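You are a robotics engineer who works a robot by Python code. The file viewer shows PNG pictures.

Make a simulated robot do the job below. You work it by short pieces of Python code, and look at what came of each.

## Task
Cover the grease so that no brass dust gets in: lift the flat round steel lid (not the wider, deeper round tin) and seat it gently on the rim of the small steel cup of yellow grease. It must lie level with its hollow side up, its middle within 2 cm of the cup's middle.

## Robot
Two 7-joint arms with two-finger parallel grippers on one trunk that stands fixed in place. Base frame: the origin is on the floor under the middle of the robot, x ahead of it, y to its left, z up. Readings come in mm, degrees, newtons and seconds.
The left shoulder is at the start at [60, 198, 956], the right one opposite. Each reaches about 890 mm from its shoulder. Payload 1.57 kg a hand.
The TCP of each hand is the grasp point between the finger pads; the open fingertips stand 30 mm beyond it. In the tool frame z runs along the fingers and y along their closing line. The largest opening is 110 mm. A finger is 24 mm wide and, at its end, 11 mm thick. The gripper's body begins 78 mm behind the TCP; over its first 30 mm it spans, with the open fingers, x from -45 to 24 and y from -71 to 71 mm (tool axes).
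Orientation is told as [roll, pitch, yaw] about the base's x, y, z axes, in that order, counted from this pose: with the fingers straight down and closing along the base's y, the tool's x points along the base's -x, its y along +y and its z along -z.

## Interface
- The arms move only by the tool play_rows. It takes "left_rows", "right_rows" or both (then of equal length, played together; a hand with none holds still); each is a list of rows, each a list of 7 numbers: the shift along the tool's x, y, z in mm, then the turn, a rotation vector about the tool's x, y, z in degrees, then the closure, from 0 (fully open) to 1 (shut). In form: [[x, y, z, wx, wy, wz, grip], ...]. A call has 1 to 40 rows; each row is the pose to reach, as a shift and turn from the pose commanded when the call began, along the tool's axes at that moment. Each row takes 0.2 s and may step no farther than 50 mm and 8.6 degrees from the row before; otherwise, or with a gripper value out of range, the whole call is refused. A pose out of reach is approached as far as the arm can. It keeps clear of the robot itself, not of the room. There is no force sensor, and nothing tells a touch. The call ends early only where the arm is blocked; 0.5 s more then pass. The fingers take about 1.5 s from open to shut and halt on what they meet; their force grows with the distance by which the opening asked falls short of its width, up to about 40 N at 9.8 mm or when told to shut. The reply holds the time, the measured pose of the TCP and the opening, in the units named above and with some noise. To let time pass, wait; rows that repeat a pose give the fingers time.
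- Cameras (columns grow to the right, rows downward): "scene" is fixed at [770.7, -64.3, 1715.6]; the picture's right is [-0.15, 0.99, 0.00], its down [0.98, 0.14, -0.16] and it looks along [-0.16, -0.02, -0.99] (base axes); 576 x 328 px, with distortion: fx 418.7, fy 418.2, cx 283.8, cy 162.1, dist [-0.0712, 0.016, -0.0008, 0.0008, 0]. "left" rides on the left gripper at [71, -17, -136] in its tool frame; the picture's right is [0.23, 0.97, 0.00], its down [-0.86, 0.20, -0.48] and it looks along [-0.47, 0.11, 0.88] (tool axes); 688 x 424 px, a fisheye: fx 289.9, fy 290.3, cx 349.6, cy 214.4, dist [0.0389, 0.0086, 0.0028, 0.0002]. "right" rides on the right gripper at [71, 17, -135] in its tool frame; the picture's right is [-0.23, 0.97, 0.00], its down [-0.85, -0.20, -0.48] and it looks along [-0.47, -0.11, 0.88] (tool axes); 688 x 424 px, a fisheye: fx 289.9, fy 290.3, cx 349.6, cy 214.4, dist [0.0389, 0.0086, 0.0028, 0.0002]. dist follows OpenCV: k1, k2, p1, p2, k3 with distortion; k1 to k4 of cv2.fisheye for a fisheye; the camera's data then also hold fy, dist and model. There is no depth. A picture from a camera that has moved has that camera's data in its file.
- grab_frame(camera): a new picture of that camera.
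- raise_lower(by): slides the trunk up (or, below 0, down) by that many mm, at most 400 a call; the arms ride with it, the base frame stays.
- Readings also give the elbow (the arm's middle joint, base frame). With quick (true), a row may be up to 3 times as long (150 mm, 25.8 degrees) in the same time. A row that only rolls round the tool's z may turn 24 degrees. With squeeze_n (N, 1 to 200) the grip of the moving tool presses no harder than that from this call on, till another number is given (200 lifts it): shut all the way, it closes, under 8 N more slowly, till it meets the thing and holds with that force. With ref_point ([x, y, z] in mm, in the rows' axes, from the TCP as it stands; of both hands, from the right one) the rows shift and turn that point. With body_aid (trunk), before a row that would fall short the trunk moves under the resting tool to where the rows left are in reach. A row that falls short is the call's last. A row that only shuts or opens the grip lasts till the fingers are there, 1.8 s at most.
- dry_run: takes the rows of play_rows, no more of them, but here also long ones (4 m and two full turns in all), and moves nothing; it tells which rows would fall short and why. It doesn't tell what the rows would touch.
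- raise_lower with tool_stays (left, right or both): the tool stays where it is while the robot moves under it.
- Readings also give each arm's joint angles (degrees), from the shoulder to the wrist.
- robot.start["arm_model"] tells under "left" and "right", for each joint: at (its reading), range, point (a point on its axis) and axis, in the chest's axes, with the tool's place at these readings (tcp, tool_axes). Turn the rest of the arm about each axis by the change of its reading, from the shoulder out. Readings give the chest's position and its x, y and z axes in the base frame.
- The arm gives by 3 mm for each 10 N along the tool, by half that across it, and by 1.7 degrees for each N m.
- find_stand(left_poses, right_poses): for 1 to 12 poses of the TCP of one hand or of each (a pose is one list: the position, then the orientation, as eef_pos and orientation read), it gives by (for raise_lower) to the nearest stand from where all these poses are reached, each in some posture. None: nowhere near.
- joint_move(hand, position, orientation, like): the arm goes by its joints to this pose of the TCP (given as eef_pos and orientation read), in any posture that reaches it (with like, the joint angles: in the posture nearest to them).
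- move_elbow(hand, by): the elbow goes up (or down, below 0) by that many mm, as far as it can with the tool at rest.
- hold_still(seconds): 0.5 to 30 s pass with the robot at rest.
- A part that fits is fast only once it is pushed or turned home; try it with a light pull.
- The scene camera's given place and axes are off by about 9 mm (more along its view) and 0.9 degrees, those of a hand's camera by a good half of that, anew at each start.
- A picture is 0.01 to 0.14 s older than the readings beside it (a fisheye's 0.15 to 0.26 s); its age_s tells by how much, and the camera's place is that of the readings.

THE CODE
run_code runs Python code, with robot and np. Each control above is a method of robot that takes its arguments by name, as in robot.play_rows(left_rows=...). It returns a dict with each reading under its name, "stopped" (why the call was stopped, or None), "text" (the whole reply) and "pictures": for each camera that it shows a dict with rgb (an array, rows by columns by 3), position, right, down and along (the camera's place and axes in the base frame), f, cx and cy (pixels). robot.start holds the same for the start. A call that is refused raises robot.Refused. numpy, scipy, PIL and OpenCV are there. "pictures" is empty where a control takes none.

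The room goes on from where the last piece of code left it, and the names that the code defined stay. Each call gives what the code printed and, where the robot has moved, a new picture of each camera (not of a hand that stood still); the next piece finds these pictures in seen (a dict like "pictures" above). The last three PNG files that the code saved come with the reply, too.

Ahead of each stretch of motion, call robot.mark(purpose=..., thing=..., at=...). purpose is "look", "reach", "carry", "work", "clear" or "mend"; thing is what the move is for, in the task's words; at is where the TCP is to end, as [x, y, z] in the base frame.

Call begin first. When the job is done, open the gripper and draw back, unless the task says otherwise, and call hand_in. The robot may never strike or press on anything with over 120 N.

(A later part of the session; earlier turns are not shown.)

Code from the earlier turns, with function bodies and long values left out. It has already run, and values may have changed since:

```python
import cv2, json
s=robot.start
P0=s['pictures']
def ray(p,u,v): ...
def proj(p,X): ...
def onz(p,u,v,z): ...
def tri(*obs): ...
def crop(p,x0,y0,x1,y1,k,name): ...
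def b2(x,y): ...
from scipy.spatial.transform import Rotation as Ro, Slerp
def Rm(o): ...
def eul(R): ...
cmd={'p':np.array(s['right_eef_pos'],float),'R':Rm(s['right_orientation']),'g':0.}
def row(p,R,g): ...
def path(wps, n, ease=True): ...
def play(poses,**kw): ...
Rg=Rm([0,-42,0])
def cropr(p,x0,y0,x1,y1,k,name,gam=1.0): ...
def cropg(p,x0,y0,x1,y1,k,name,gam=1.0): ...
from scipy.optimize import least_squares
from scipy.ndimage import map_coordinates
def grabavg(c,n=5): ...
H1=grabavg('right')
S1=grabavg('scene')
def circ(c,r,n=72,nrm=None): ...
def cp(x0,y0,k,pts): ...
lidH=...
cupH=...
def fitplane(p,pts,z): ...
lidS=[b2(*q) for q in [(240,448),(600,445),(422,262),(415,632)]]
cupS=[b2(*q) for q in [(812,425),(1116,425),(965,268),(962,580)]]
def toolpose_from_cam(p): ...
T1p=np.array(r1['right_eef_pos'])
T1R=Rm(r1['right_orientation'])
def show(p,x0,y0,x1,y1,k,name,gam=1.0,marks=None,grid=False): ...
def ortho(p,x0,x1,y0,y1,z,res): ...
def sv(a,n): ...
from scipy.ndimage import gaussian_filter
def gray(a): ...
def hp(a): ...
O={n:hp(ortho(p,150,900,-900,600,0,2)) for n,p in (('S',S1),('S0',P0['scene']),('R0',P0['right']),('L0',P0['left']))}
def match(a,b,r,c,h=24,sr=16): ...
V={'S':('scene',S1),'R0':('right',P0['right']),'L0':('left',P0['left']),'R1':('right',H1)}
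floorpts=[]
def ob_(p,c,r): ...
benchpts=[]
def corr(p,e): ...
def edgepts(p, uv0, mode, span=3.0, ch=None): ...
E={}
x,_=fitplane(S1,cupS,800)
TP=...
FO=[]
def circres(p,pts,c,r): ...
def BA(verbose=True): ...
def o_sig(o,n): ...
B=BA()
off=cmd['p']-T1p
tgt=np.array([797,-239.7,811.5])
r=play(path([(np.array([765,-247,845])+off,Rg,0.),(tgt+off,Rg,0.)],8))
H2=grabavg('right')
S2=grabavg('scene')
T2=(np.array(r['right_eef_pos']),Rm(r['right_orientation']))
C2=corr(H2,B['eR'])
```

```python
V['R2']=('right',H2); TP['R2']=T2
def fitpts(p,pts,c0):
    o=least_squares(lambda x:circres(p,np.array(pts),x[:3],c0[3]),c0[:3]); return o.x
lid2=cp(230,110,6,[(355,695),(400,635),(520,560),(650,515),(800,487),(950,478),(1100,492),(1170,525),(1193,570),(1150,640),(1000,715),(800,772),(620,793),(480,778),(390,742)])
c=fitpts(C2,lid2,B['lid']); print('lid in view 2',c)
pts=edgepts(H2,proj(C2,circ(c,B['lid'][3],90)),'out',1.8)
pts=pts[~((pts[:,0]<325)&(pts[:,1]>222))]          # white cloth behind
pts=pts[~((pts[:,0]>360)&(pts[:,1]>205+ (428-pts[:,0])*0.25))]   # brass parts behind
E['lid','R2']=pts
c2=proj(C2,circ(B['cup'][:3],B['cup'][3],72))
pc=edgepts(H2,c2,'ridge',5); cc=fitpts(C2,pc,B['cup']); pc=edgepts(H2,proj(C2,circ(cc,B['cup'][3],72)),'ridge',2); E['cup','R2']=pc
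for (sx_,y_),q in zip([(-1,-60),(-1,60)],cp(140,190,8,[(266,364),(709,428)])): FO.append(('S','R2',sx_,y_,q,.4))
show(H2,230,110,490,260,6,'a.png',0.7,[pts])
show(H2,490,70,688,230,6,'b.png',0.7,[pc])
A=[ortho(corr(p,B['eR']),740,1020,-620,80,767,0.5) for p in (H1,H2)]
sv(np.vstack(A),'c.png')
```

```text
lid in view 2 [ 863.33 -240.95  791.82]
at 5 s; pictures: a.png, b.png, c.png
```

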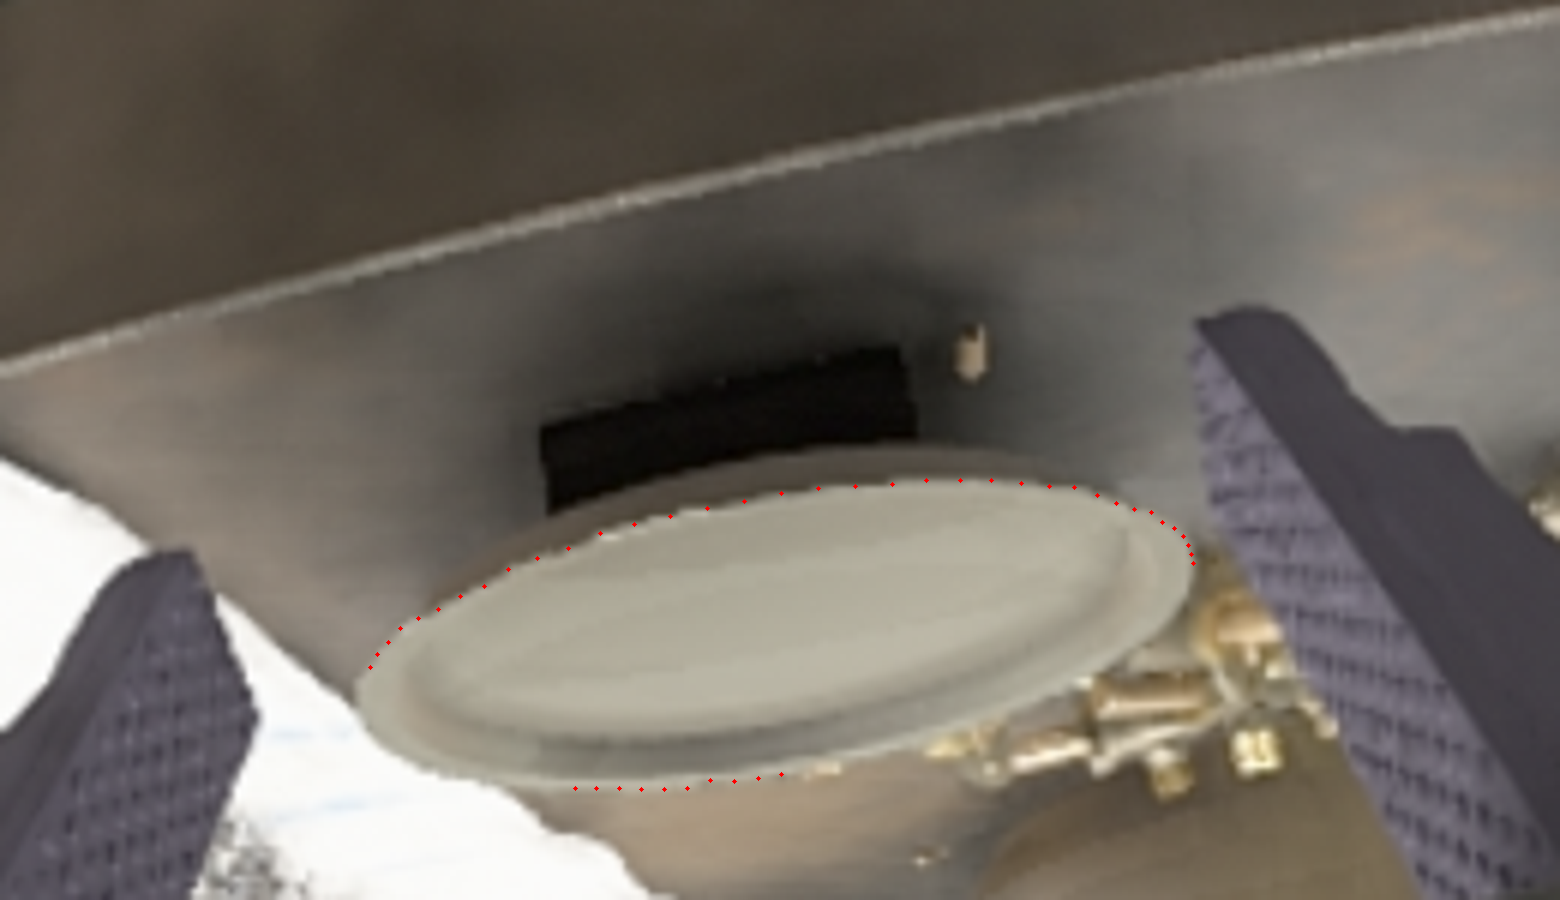

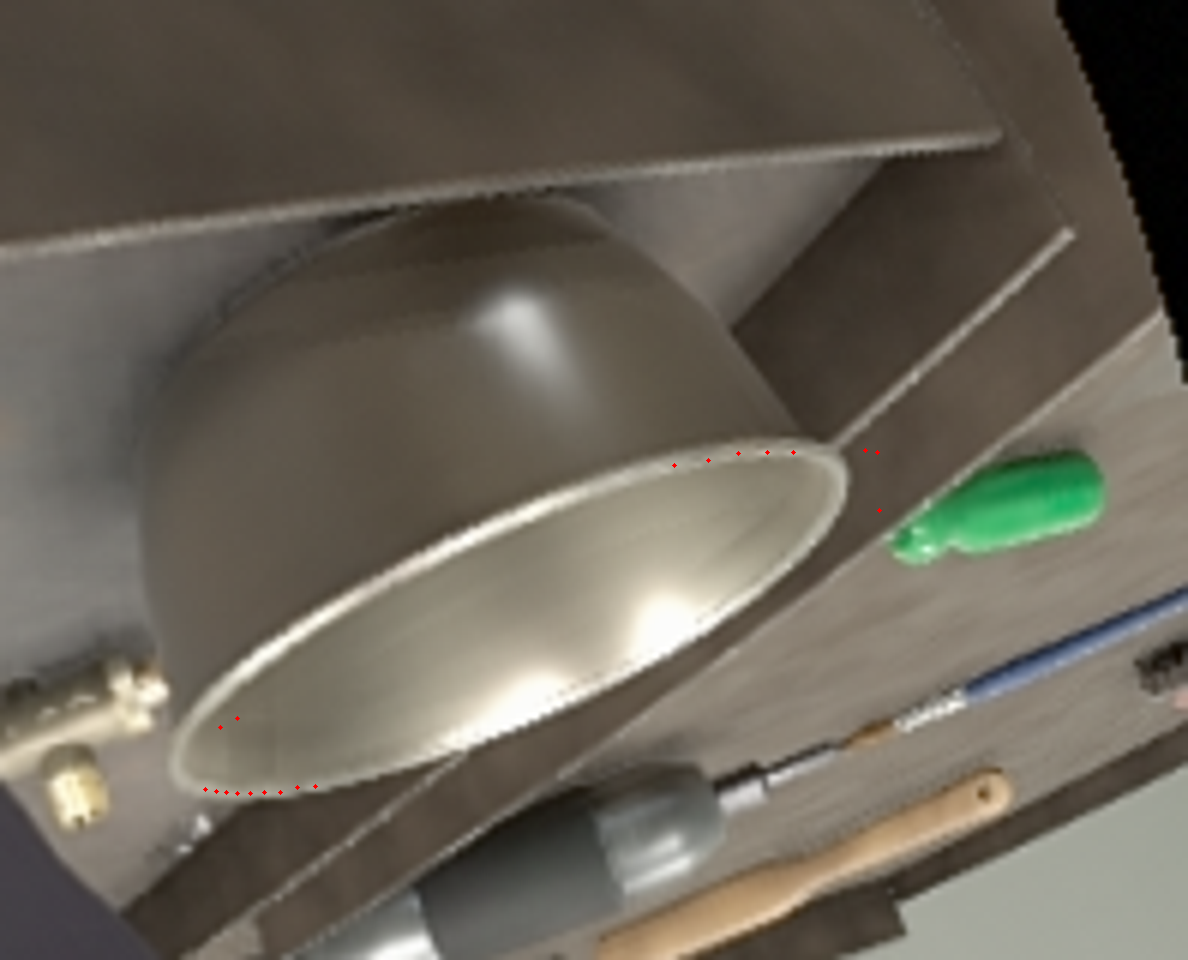

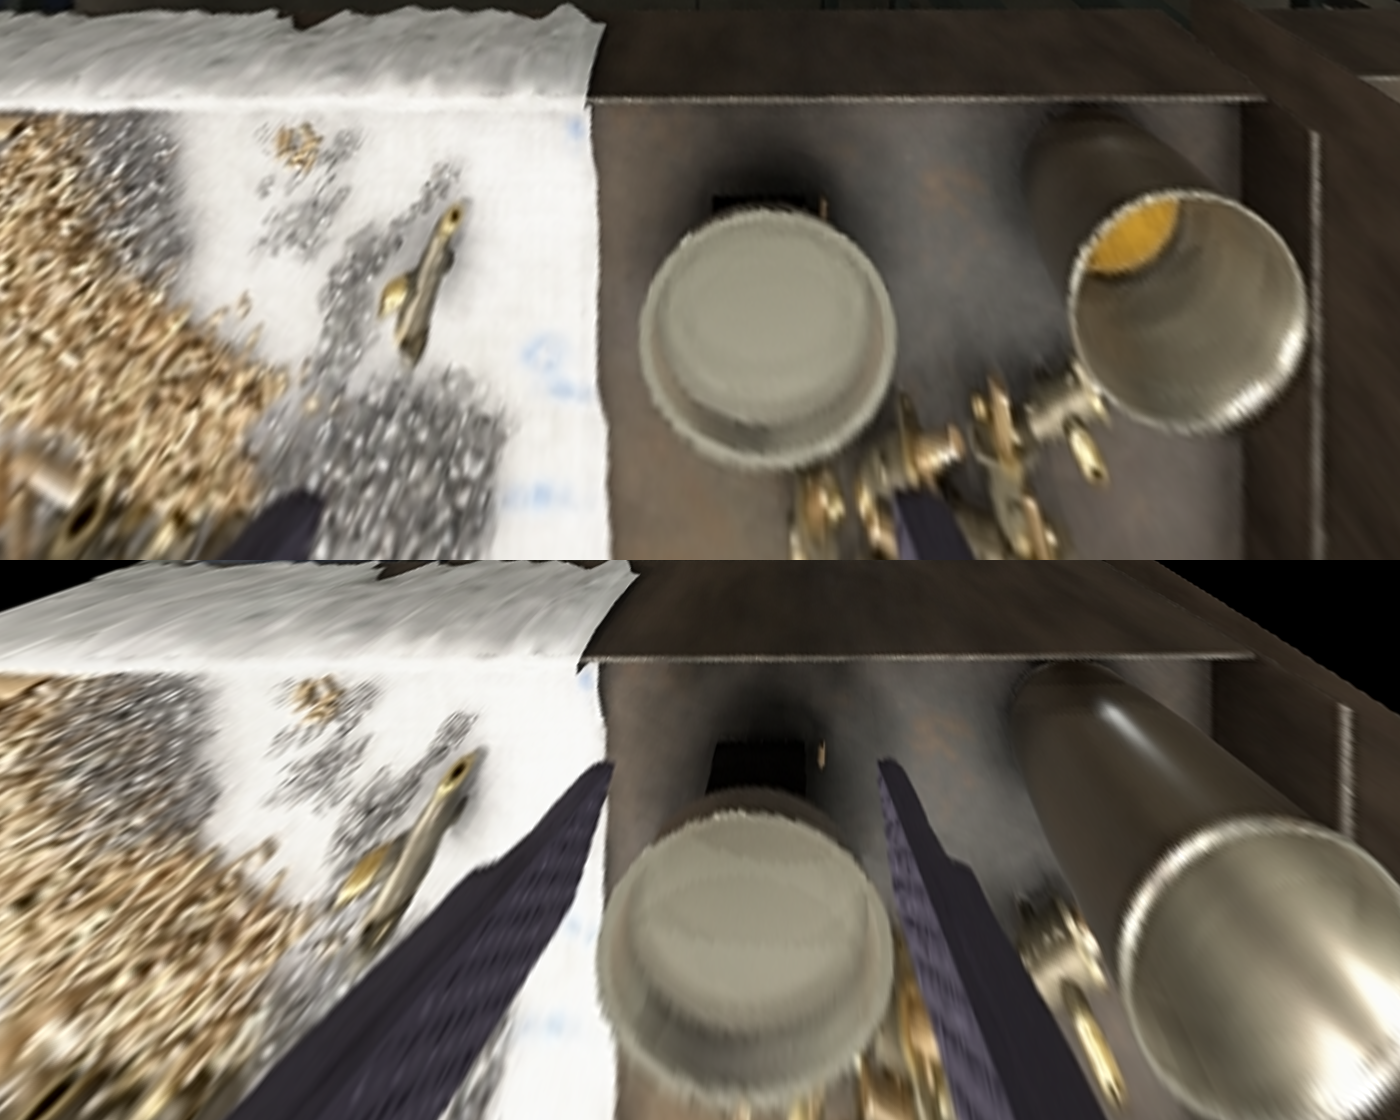

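```python
cup2=cp(490,70,6,[(178,765),(210,712),(300,635),(430,550),(550,492),(670,455),(770,444),(830,458),(840,490),(800,550),(700,635),(580,700),(450,755),(330,788),(250,795),(195,788)])
cc=fitpts(C2,cup2,B['cup']); print(cc)
pc=edgepts(H2,proj(C2,circ(cc,B['cup'][3],72)),'ridge',1.8); E['cup','R2']=np.vstack([pc[~((pc[:,1]>150)&(pc[:,0]>555)&(pc[:,0]<625)&(pc[:,1]>166+(610-pc[:,0])*.2))],np.array(cup2[9:13])])
E['lid','R2']=np.vstack([pts,np.array(lid2)[[0,9,10,13,14]]])
Cc1=corr(H1,B['eR']);Cc2=corr(H2,B['eR'])
def o2(c,r): return proj(Cc2,[740+(r-560)*.5,-620+c*.5,767])[0]
def o1(c,r): return proj(Cc1,[740+r*.5,-620+c*.5,767])[0]
benchpts[0]['R2']=o2(588,659); benchpts[1]['R2']=o2(459,772); benchpts[3]['R2']=o2(317,700); benchpts[4]['R2']=o2(586,678)
benchpts[5]['R2']=np.array(cp(490,70,6,[(1070,234)])[0])
del benchpts[8:]
benchpts.append({'R1':np.array(cp(325,90,10,[(362,298)])[0]),'R2':np.array(cp(230,110,6,[(540,428)])[0])})
benchpts.append({'R1':np.array(cp(325,90,10,[(758,216)])[0]),'R2':np.array(cp(230,110,6,[(900,346)])[0])})
benchpts.append({'R1':np.array(cp(470,50,10,[(1163,98)])[0]),'R2':np.array(cp(490,70,6,[(1000,135)])[0])})
benchpts.append({'R1':np.array([640-(1560-0)/3,0.])*0+np.array(cp(220,140,5,[(818,230)])[0]),'R2':np.array(cp(230,110,6,[(928,857)])[0])})
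import inspect
def BA(sp=1.5,sr=.2,verbose=True):
    hv=[n for n in V if n!='S']
    PT=[(o,True) for o in floorpts]+[(o,False) for o in benchpts]
    X0=[tri(*[(V[n][1],*o[n]) for n in o])[0] for o,f in PT]
    x0=np.r_[np.zeros(18),np.zeros(6*len(hv)),[858,-240,796,54],[827,-74,808,46],[11,30,0,0],np.ravel(X0)]
    k0=18+6*len(hv)
    def mv(x,n):   # true = reading moved by a small rigid motion about the TCP
        e=x[18+6*hv.index(n):24+6*hv.index(n)]; return e[:3],Ro.from_rotvec(np.radians(e[3:])).as_matrix()
    def cams(x):
        e={'scene':x[:6],'right':x[6:12],'left':x[12:18]}
        C={n:corr(V[n][1],e[V[n][0]]) for n in V}; T={}
        for n in hv:
            d,Q=mv(x,n); p0=TP[n][0]; C[n]['position']=p0+d+Q@(C[n]['position']-p0)
            for k in('right','down','along'): C[n][k]=Q@C[n][k]
            T[n]=(p0+d,Q@TP[n][1])
        return C,T
    def f(x):
        C,T=cams(x); r=[x[:6]/[6,6,10,.6,.6,.6],x[6:12]/[4,4,6,.4,.4,.4],x[12:18]/[4,4,6,.4,.4,.4],x[18:k0]/np.tile([sp]*3+[sr]*3,len(hv))]
        lid=x[k0:k0+4];cup=x[k0+4:k0+8];w,tz,bl,bc=x[k0+8:k0+12]; X=x[k0+12:].reshape(-1,3)
        r.append([(w-11.5)/1.,(tz-30)/1.,bl/1.,bc/.4])
        for (o,fl),Xi in zip(PT,X):
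            for n in o: r.append((proj(C[n],Xi)[0]-o[n])/(.35 if fl else .6))
            if fl: r.append([Xi[2]/1.])
        for n,tp,sx_,y_,q,sg in FO:
            r.append((proj(C[n],T[tp][0]+T[tp][1]@[sx_*w,y_,tz])[0]-q)/sg)
        for (nm,n),pts in E.items():
            c=lid if nm=='lid' else cup
            b=(bl if nm=='lid' else bc) if n=='S' else 0
            r.append(circres(C[n],pts,c[:3],c[3]+b)/(.3*np.sqrt(len(pts)/10)))
        return np.concatenate([np.ravel(a) for a in r])
    o=least_squares(f,x0,loss='soft_l1',f_scale=1.5,x_scale='jac'); x=o.x
    sd=np.sqrt(np.diag(np.linalg.pinv(o.jac.T@o.jac)))
    print('cost',o.cost,len(o.fun)-len(x))
    for nm,a,b in(('scene',0,6),('right',6,12),('left',12,18),('lid',k0,k0+4),('cup',k0+4,k0+8),('w tz bl bc',k0+8,k0+12)): print(nm,x[a:b],'+-',sd[a:b])
    for i,n in enumerate(hv): print(n,x[18+6*i:24+6*i])
    C,T=cams(x)
    if verbose: print(x[k0+12:].reshape(-1,3)[len(floorpts):])
    print('lid - TCP2',x[k0:k0+3]-T['R2'][0],'tool',T['R2'][1].T@(x[k0:k0+3]-T['R2'][0]), eul(T['R2'][1]))
    return dict(x=x,C=C,T=T,lid=x[k0:k0+4],cup=x[k0+4:k0+8],eS=x[:6],eR=x[6:12],w=x[k0+8],tz=x[k0+9],X=x[k0+12:].reshape(-1,3),fun=o.fun)
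B0=B
B=BA(.5,.1,False); B=BA(2,.25)
```

```text
[829.35 -77.3  804.5 ]
cost 120.50276818719391 402
scene [ 2.52  5.41  5.98 -0.34 -0.32  0.57] +- [2.02 2.4  2.21 0.14 0.12 0.12]
right [ 4.01 -4.19 -9.64 -0.47 -0.42  0.28] +- [0.66 0.73 1.2  0.11 0.15 0.11]
left [ 4.15 -1.85 11.04 -0.3  -0.13  0.39] +- [0.54 0.77 1.23 0.17 0.14 0.12]
lid [ 858.22 -240.38  794.71   54.71] +- [1.13 0.58 1.55 0.22]
cup [827.53 -75.03 806.05  45.83] +- [1.   0.65 1.58 0.18]
w tz bl bc [11.51 28.84  0.42  0.05] +- [0.17 1.16 0.26 0.22]
R0 [ 0.07 -0.12 -0.12 -0.09 -0.03 -0.04]
L0 [ 0.2  -0.11  0.13  0.01 -0.02 -0.02]
R1 [ 0.52 -0.11 -2.3   0.    0.01  0.06]
R2 [-2.63  0.35  1.71 -0.    0.    0.  ]
lid - TCP2 [ 61.45   1.58 -17.3 ] tool [-34.19   1.37  53.92] [  0.1 -41.9   0.1]
cost 99.74642901843535 402
scene [ 1.45  5.62 13.51 -0.32 -0.27  0.43] +- [2.69 3.33 3.61 0.2  0.16 0.19]
right [ 3.11 -4.3  -7.54 -0.39 -0.17  0.24] +- [0.8  0.79 1.16 0.17 0.21 0.15]
left [ 3.43 -1.88 11.92 -0.18  0.08  0.39] +- [0.86 0.93 1.19 0.26 0.25 0.16]
lid [ 856.7  -238.81  794.61   54.2 ] +- [1.8  1.51 1.78 0.25]
cup [825.89 -74.85 805.72  45.49] +- [1.74 1.51 1.83 0.22]
w tz bl bc [11.42 29.53  0.46  0.03] +- [0.16 1.01 0.26 0.21]
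R0 [ 0.2  -0.57 -1.32 -0.2  -0.05 -0.07]
L0 [ 1.71 -2.96  1.33  0.07 -0.04 -0.  ]
R1 [ 0.33  0.91 -3.32  0.05 -0.05  0.17]
R2 [-4.23  1.85  2.15 -0.1  -0.   -0.05]
[[ 780.83 -320.92  772.11]
 [ 840.44 -387.55  769.71]
 [ 861.08 -407.97  779.91]
 [ 810.68 -467.42  766.12]
 [ 800.99 -329.7   765.28]
 [ 779.96    6.96  784.87]
 [ 926.51 -474.89  765.08]
 [ 920.73  155.94  769.23]
 [ 838.42 -262.27  763.03]
 [ 841.2  -215.58  761.1 ]
 [ 779.61    4.43  770.02]
 [ 958.31 -227.85  802.38]]
lid - TCP2 [ 61.53   1.64 -17.83] tool [-33.89   1.53  54.37] [ -0.03 -41.9    0.14]
at 5 s; pictures: none, as the robot has not moved
```

```python
del benchpts[11]
B=BA(2,.25)
C2=B['C']['R2']; C1=B['C']['R1']; L=B['lid']
# profile: outer bottom edge, inner top edge of the wall
bot=np.array(cp(230,110,6,[(440,590),(550,515),(700,463),(850,444),(950,446),(1050,470)]))
o=least_squares(lambda x:circres(C2,bot,[L[0],L[1],x[0]],x[1]),[785,45]); print('outer bottom z,r',o.x,o.fun)
top=np.array(cp(230,110,6,[(402,680),(440,735),(600,772),(800,755),(1000,692),(1130,605),(1152,560)]))
o=least_squares(lambda x:circres(C2,top,[L[0],L[1],L[2]],x[0]),[49]); print('well top r',o.x,o.fun)
show(H2,270,160,450,250,8,'a.png',0.6,[proj(C2,circ(L[:3],L[3]))])
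```

```text
cost 59.78433444675091 401
scene [ 1.51  5.58 13.52 -0.33 -0.27  0.44] +- [2.69 3.33 3.6  0.2  0.16 0.19]
right [ 3.13 -4.29 -7.56 -0.39 -0.17  0.25] +- [0.8  0.79 1.16 0.17 0.21 0.14]
left [ 3.44 -1.88 11.92 -0.18  0.08  0.39] +- [0.85 0.93 1.19 0.26 0.25 0.16]
lid [ 856.67 -238.83  794.66   54.19] +- [1.8  1.51 1.78 0.25]
cup [825.87 -74.87 805.78  45.49] +- [1.73 1.51 1.82 0.22]
w tz bl bc [11.42 29.53  0.46  0.03] +- [0.16 1.01 0.26 0.21]
R0 [ 0.22 -0.59 -1.31 -0.21 -0.06 -0.07]
L0 [ 1.71 -2.96  1.29  0.07 -0.04 -0.01]
R1 [ 0.31  0.94 -3.21  0.05 -0.02  0.14]
R2 [-4.2   1.83  2.16 -0.09 -0.02 -0.03]
[[ 780.85 -320.93  772.1 ]
 [ 840.48 -387.6   769.68]
 [ 861.07 -408.07  779.87]
 [ 810.74 -467.55  766.04]
 [ 801.03 -329.73  765.26]
 [ 779.94    6.92  784.96]
 [ 926.48 -475.04  765.  ]
 [ 920.78  155.86  769.24]
 [ 838.43 -262.28  763.05]
 [ 841.11 -215.59  761.19]
 [ 779.56    4.36  770.13]]
lid - TCP2 [ 61.47   1.64 -17.8 ] tool [-33.85   1.5   54.32] [ -0.02 -41.92   0.15]
outer bottom z,r [785.33  44.41] [-0.41  0.02 -0.39  0.03  0.21  0.53]
well top r [47.94] [-1.44  1.54  0.89  0.91  1.92  1.72 -1.76]
at 5 s; pictures: a.png
```

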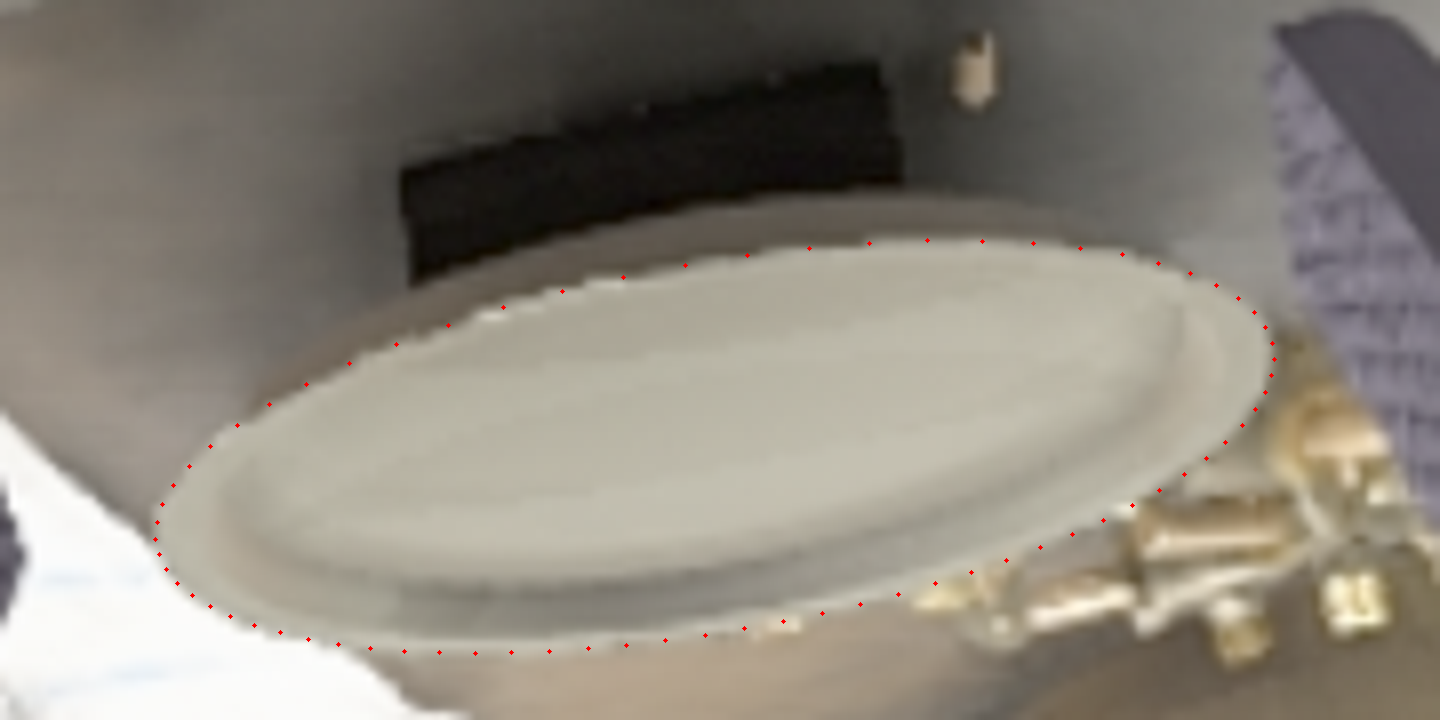

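```python
robot.mark(purpose='reach',thing='flat round steel lid',at=list(T2[0]+[43,1.5,-3.3]))
r=play(path([(cmd['p']+[22,1.5,-3.3],Rg,0.)],4))
H3=grabavg('right'); S3=grabavg('scene')
T3=(np.array(r['right_eef_pos']),Rm(r['right_orientation']))
def lidfit(H,T,c0,rad=None,name='a.png',span=2.5):
    rad=rad or B['lid'][3]
    C=corr(H,B['eR']); c=np.array(c0,float); g=gray(H['rgb'])
    for it,sp in enumerate((span,1.8,1.5)):
        uv=proj(C,circ(c,rad,120)); t=np.roll(uv,-1,0)-np.roll(uv,1,0); n=np.stack([t[:,1],-t[:,0]],1); n/=np.linalg.norm(n,axis=1)[:,None]
        if np.mean(np.sum(n*(uv-uv.mean(0)),1))<0: n=-n
        sx=np.arange(-sp,sp+.01,.1); pts=[]
        for q,nn in zip(uv,n):
            tt=np.array([-nn[1],nn[0]])
            pr=np.mean([cv2.remap(np.asarray(H['rgb'],np.float32),(q[0]+sx*nn[0]+k*tt[0]).astype(np.float32)[None],(q[1]+sx*nn[1]+k*tt[1]).astype(np.float32)[None],cv2.INTER_CUBIC)[0] for k in(-.7,0,.7)],0)
            d=np.linalg.norm(np.gradient(gaussian_filter(pr,(3,0),mode='nearest'),axis=0),axis=1); i=d.argmax()
            if 2<i<len(sx)-3 and d[i]>1.5: pts.append(q+sx[i]*nn)
        pts=np.array(pts)
        o=least_squares(lambda x:circres(C,pts,x,rad),c,loss='cauchy',f_scale=.4); c=o.x
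    print('lid',c,'rel TCP',c-T[0],'tool',T[1].T@(c-T[0]),len(pts),np.median(abs(o.fun)))
    show(H,230,110,490,280,6,name,0.7,[proj(C,circ(c,rad,90)),pts])
    return c,pts
c3,p3=lidfit(H3,T3,T2[0]+[61.5,1.6,-17.8],span=4)
show(S3,140,190,320,300,8,'b.png',0.8)
```

```text
time_s: 6.4
left_eef_pos: [508.4, 136.2, 972.4]
left_orientation: [0.1, 0.0, 0.0]
left_gripper_width: 109.8
left_joint angles: [-28.6, 20.0, -13.2, 85.7, -15.0, 80.8, 19.2]
left_elbow: [186.8, 239.8, 1236.3]
right_eef_pos: [821.7, -240.1, 806.1]
right_orientation: [0.1, -41.9, 0.2]
right_gripper_width: 110.0
right_joint angles: [0.9, 55.9, -3.5, 57.3, -25.4, 25.1, 9.3]
right_elbow: [335.5, -253.5, 1090.1]
right joints allow a turn about the tool's z of: [200.0, -200.0]
trunk travel left (down, up): [-404.0, 186.0]
chest position: [1.8, 1.1, 955.7]
chest axes: [[1.0, 0.0, -0.0024], [0.0, 1.0, 0.0002], [0.0024, -0.0002, 1.0]]
lid [ 859.51 -241.05  793.38] rel TCP [ 37.81  -0.95 -12.72] tool [-19.64  -1.14  34.71] 119 0.17921647000238655
at 6 s; pictures: scene, right, a.png, b.png
```

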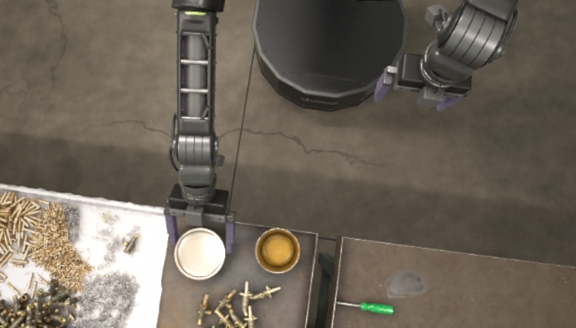

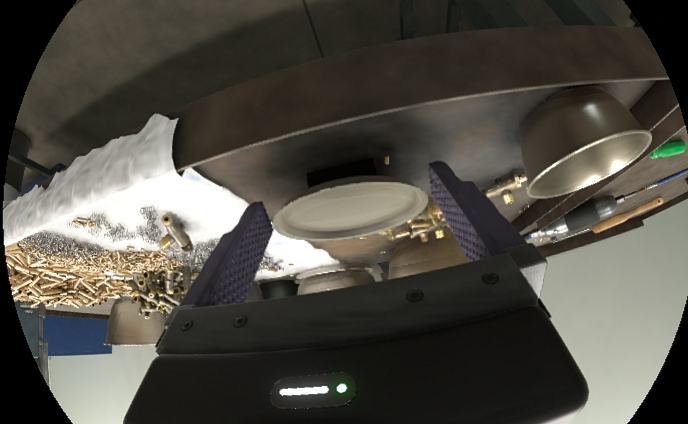

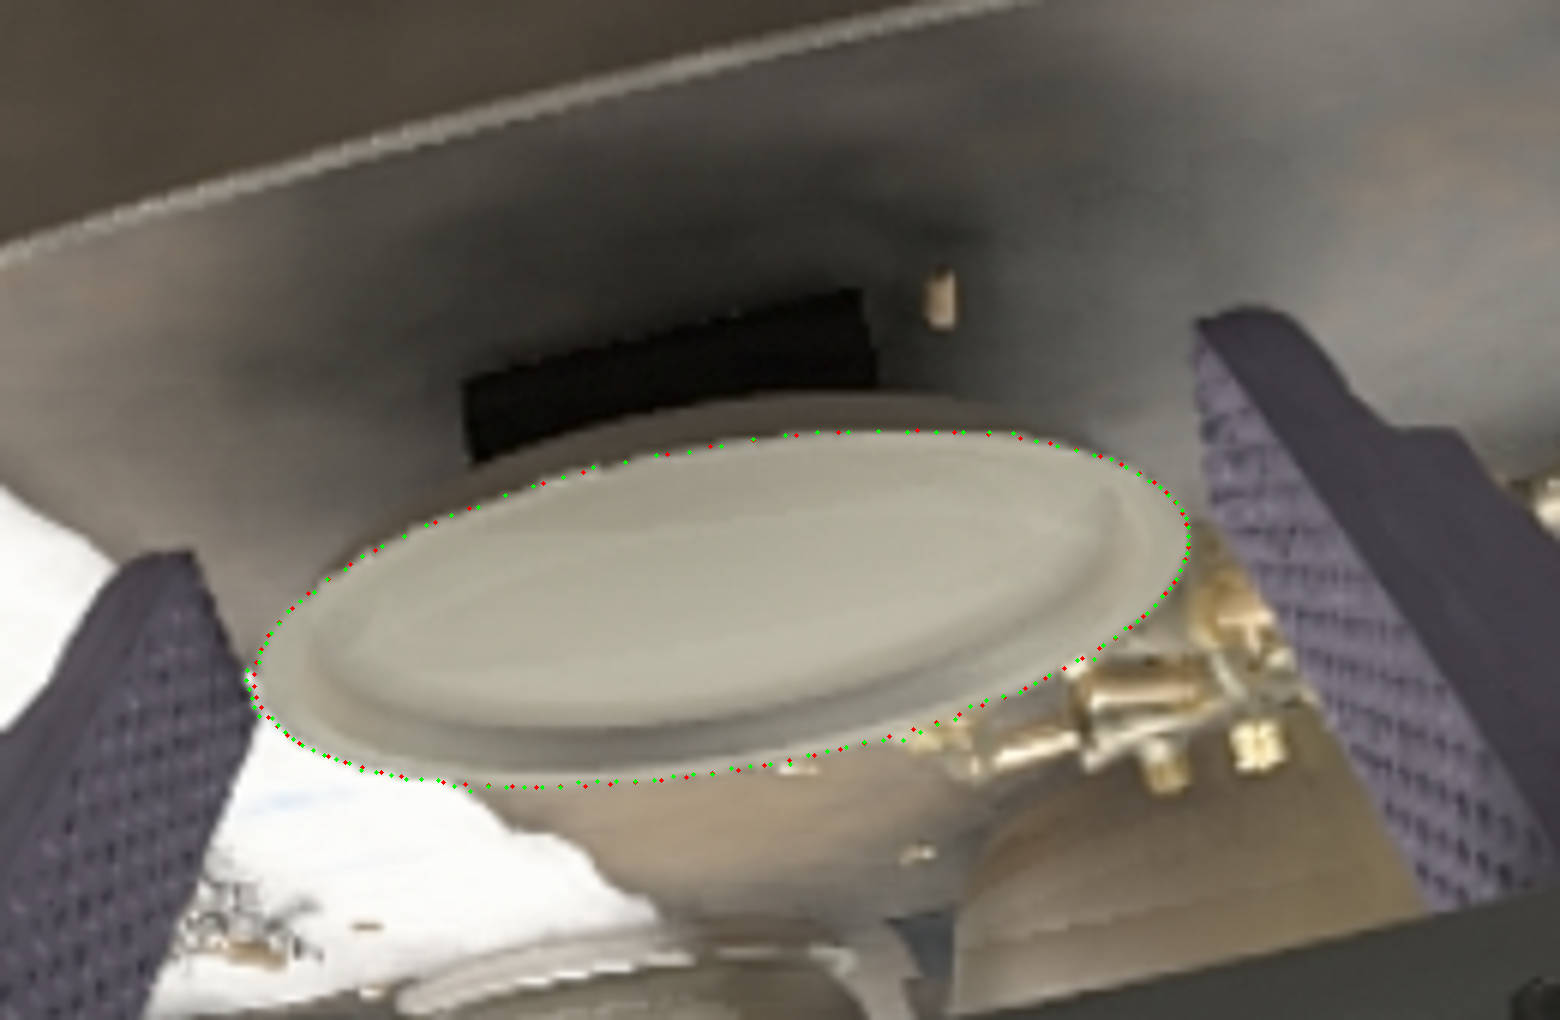

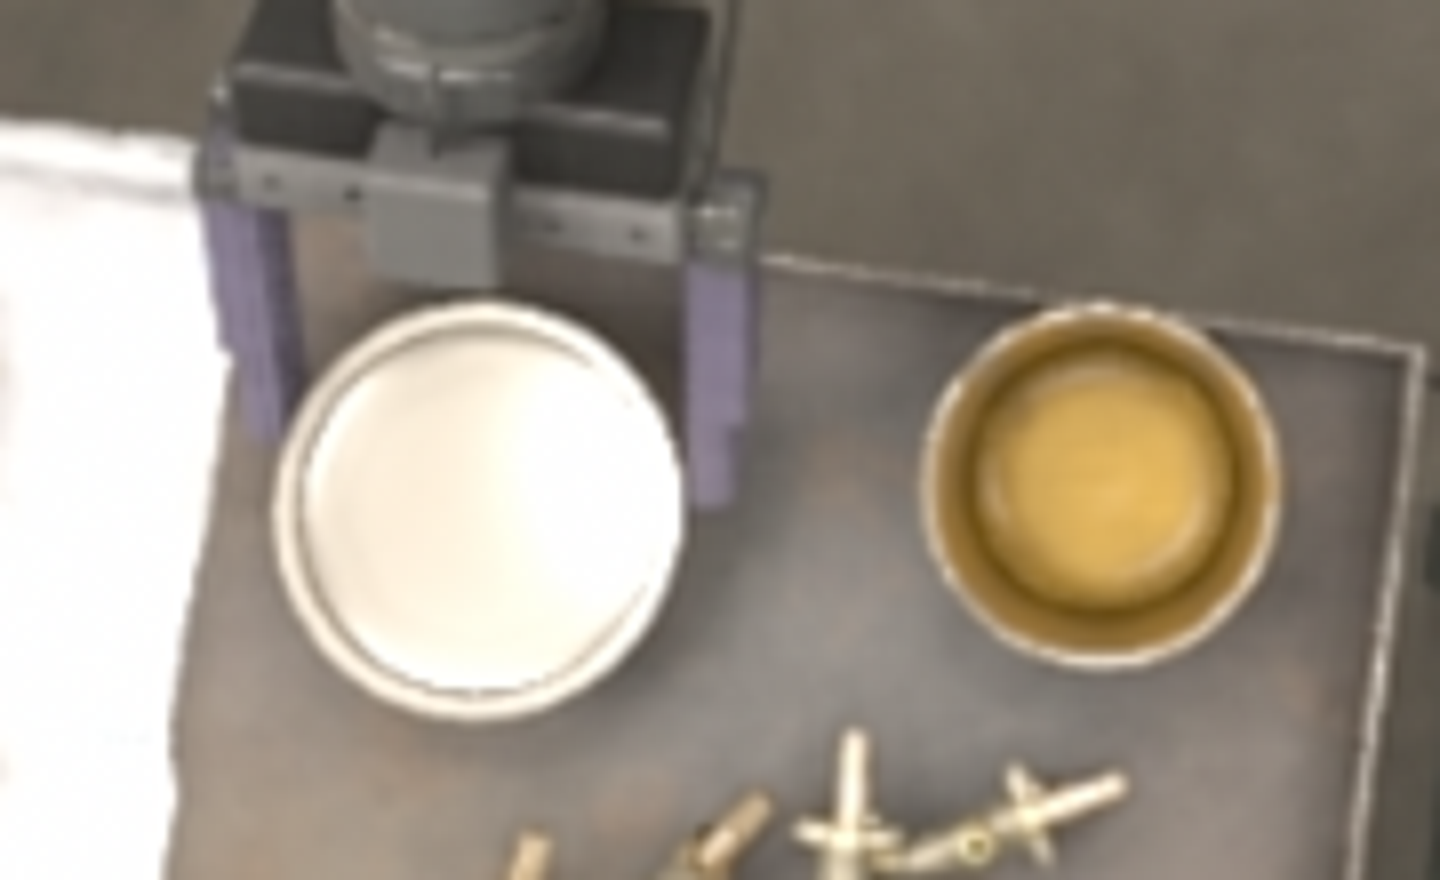

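```python
p0=cmd['p'].copy()
r=play([(p0+d,Rg,0.) for d in np.array([[2,-1.1,.5],[8,-1.1,1],[15,-1.1,1],[19,-1.1,1]])])
H4=grabavg('right'); S4=grabavg('scene')
T4=(np.array(r['right_eef_pos']),Rm(r['right_orientation']))
c4,p4=lidfit(H4,T4,c3,span=3)
show(S4,140,190,320,300,8,'b.png',0.8)
```

```text
time_s: 7.6
left_eef_pos: [508.4, 136.1, 972.4]
left_orientation: [0.1, 0.0, 0.0]
left_gripper_width: 109.8
left_joint angles: [-28.6, 20.0, -13.2, 85.7, -15.0, 80.8, 19.2]
left_elbow: [185.6, 238.4, 1240.6]
right_eef_pos: [839.6, -240.7, 806.4]
right_orientation: [0.1, -41.9, 0.1]
right_gripper_width: 110.0
right_joint angles: [2.1, 60.8, -1.5, 48.0, -24.4, 29.3, 6.6]
right_elbow: [343.0, -250.9, 1064.1]
right joints allow a turn about the tool's z of: [190.0, -190.0]
trunk travel left (down, up): [-404.0, 186.0]
chest position: [1.8, 1.1, 955.7]
chest axes: [[1.0, 0.0, -0.0024], [0.0, 1.0, 0.0002], [0.0024, -0.0002, 1.0]]
lid [ 859.84 -240.92  795.27] rel TCP [ 20.24  -0.22 -11.13] tool [-7.63 -0.3  21.8 ] 120 0.20019899243429223
at 8 s; pictures: scene, right, a.png, b.png
```

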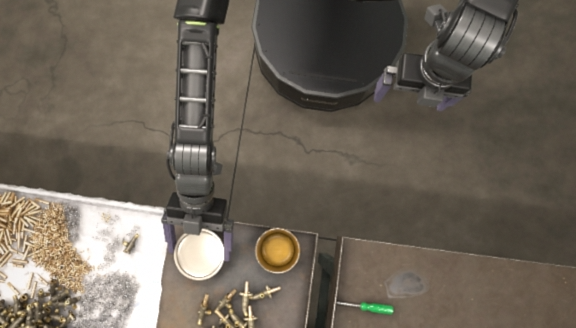

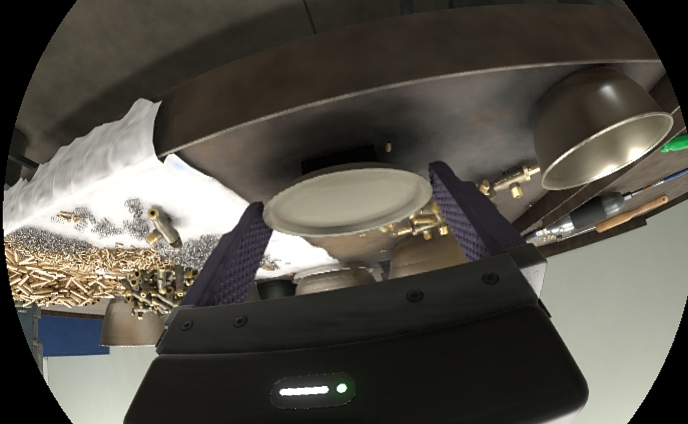

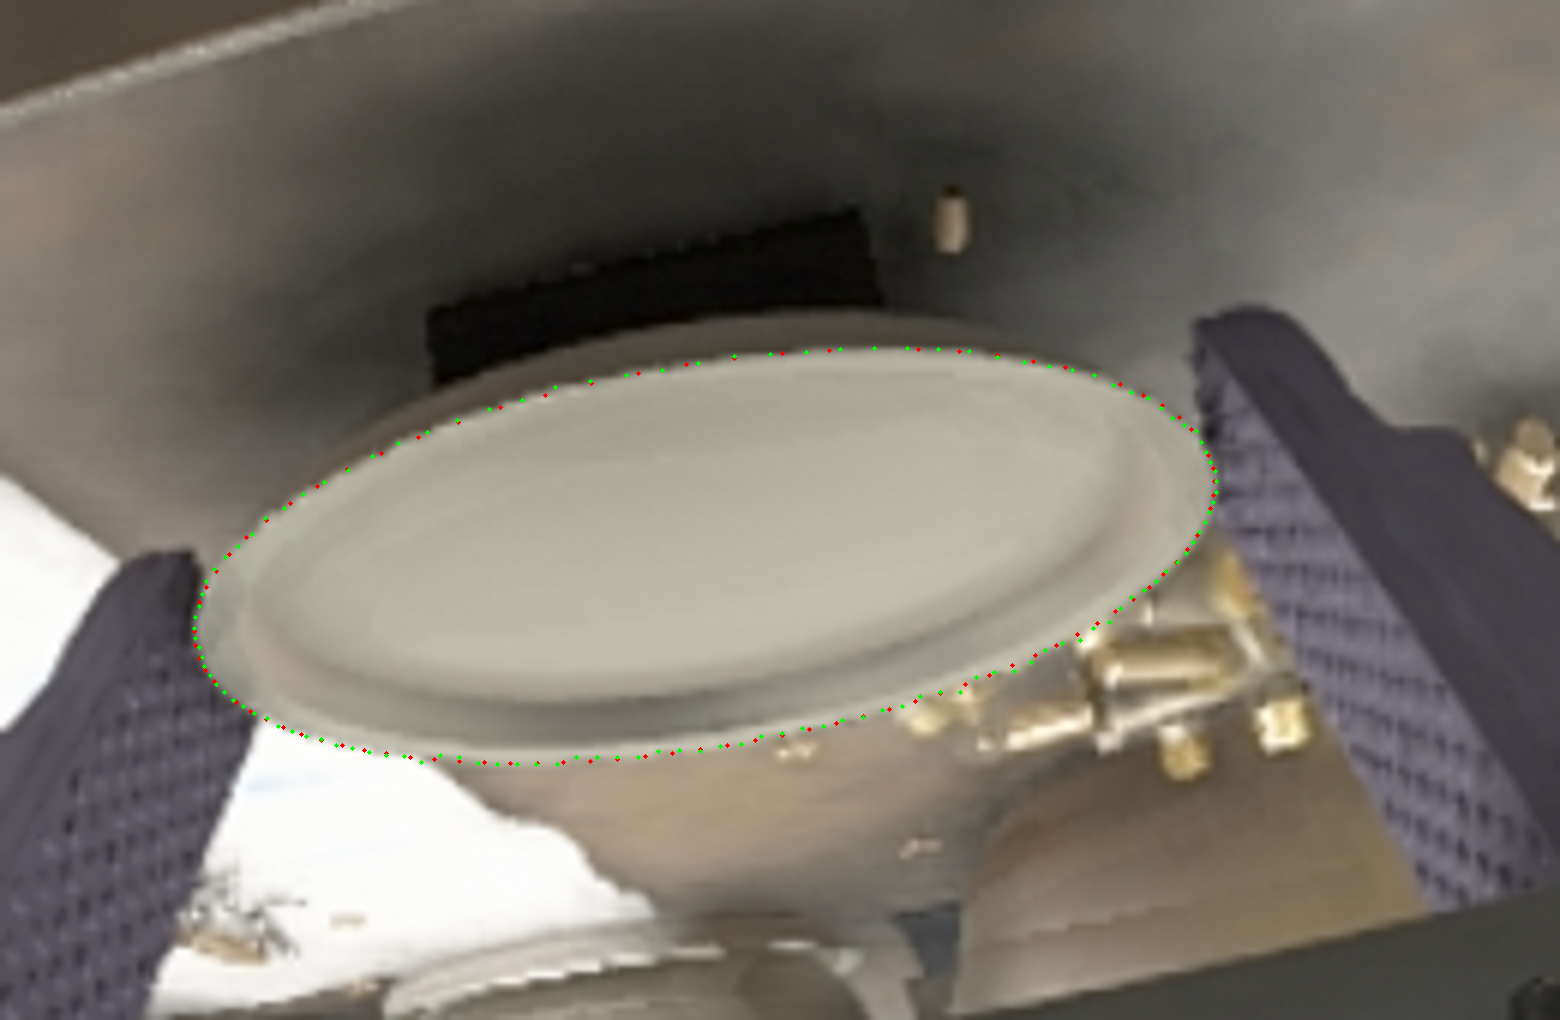

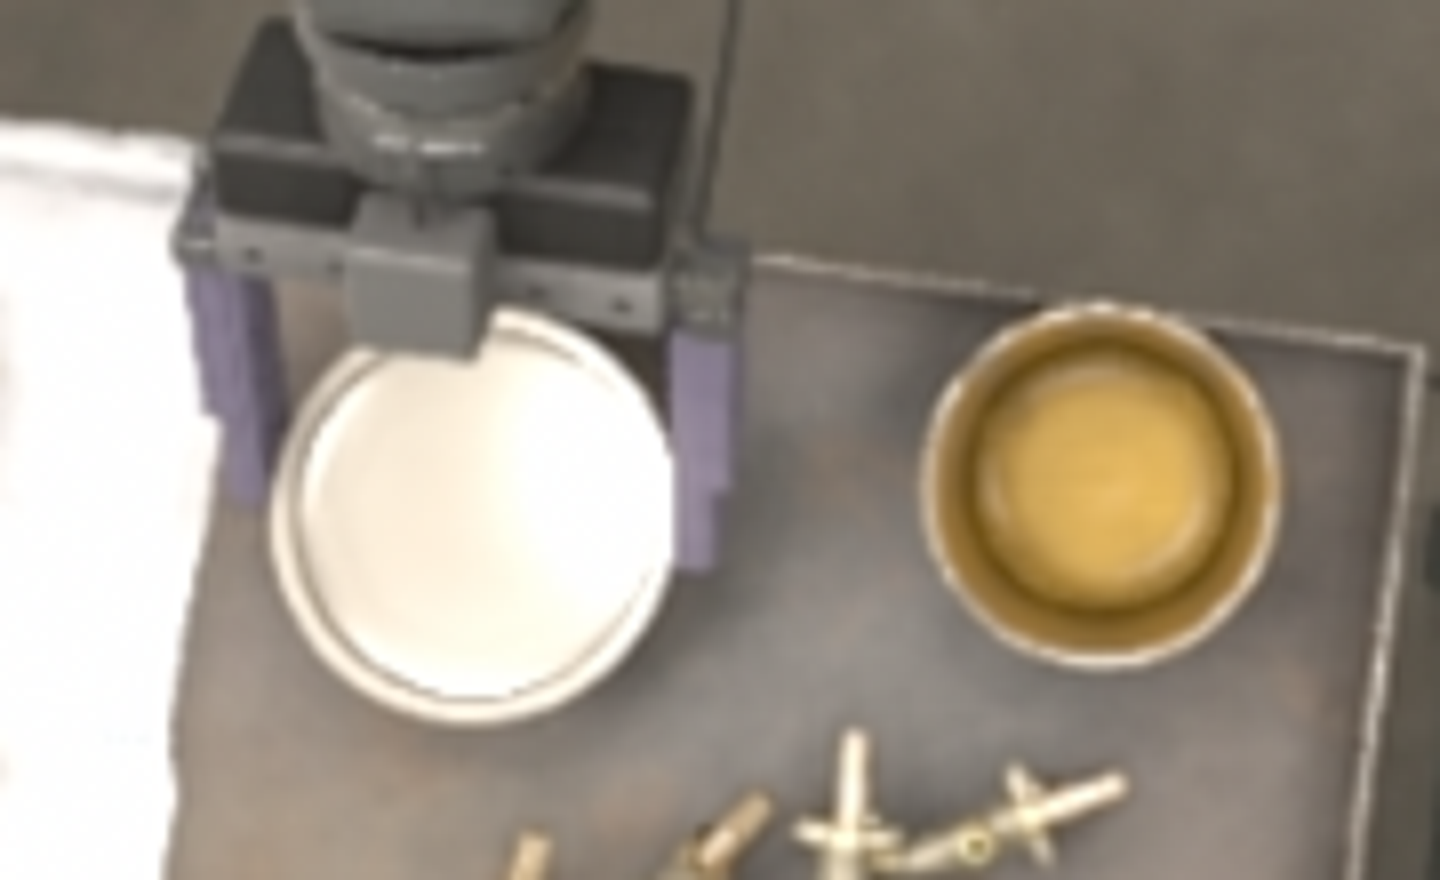

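```python
r=play([(cmd['p'].copy(),Rg,1.)],squeeze_n=20)
T5=(np.array(r['right_eef_pos']),Rm(r['right_orientation'])); H5=grabavg('right')
c5,p5=lidfit(H5,T5,c4,span=3)
if 100<r['right_gripper_width']<110.5:
    robot.mark(purpose='carry',thing='flat round steel lid',at=list(T5[0]+[-5,8,45]))
    r=play(path([(cmd['p']+[0,0,18],Rg,1.),(cmd['p']+[-5,8,45],Rg,1.)],5))
    T6=(np.array(r['right_eef_pos']),Rm(r['right_orientation'])); H6=grabavg('right')
    c6,p6=lidfit(H6,T6,T6[0]+c5-T5[0],name='b.png',span=3)
```

```text
time_s: 8.4
left_eef_pos: [508.4, 136.1, 972.4]
left_orientation: [0.1, 0.0, 0.0]
left_gripper_width: 109.8
left_joint angles: [-28.6, 20.0, -13.2, 85.7, -15.0, 80.8, 19.2]
left_elbow: [184.4, 237.3, 1239.3]
right_eef_pos: [838.8, -240.8, 807.5]
right_orientation: [0.1, -41.9, 0.2]
right_gripper_width: 108.5
right_joint angles: [2.1, 60.8, -1.4, 47.7, -24.4, 29.7, 6.5]
right_elbow: [343.0, -250.9, 1064.1]
right joints allow a turn about the tool's z of: [190.0, -190.0]
trunk travel left (down, up): [-404.0, 186.0]
chest position: [1.8, 1.1, 955.7]
chest axes: [[1.0, 0.0, -0.0024], [0.0, 1.0, 0.0002], [0.0024, -0.0002, 1.0]]
lid [ 860.75 -240.65  793.47] rel TCP [ 21.95   0.15 -14.03] tool [-6.97  0.03 25.1 ] 119 0.28108902265684227
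time_s: 9.9
left_eef_pos: [508.5, 136.2, 972.4]
left_orientation: [0.1, 0.0, 0.0]
left_gripper_width: 109.8
left_joint angles: [-28.6, 20.1, -13.2, 85.7, -15.0, 80.8, 19.2]
left_elbow: [184.4, 237.3, 1239.3]
right_eef_pos: [834.7, -231.5, 852.7]
right_orientation: [0.1, -41.9, 0.2]
right_gripper_width: 108.5
right_joint angles: [-0.3, 56.9, -1.7, 48.3, -24.3, 33.6, 7.3]
right_elbow: [339.1, -245.7, 1085.1]
right joints allow a turn about the tool's z of: [190.0, -190.0]
trunk travel left (down, up): [-404.0, 186.0]
chest position: [1.8, 1.1, 955.6]
chest axes: [[1.0, 0.0, -0.0024], [0.0, 1.0, 0.0002], [0.0024, -0.0002, 1.0]]
lid [ 856.35 -230.71  838.81] rel TCP [ 21.65   0.79 -13.89] tool [-6.84  0.67 24.8 ] 120 0.19746908944606767
at 10 s; pictures: scene, right, a.png, b.png
```

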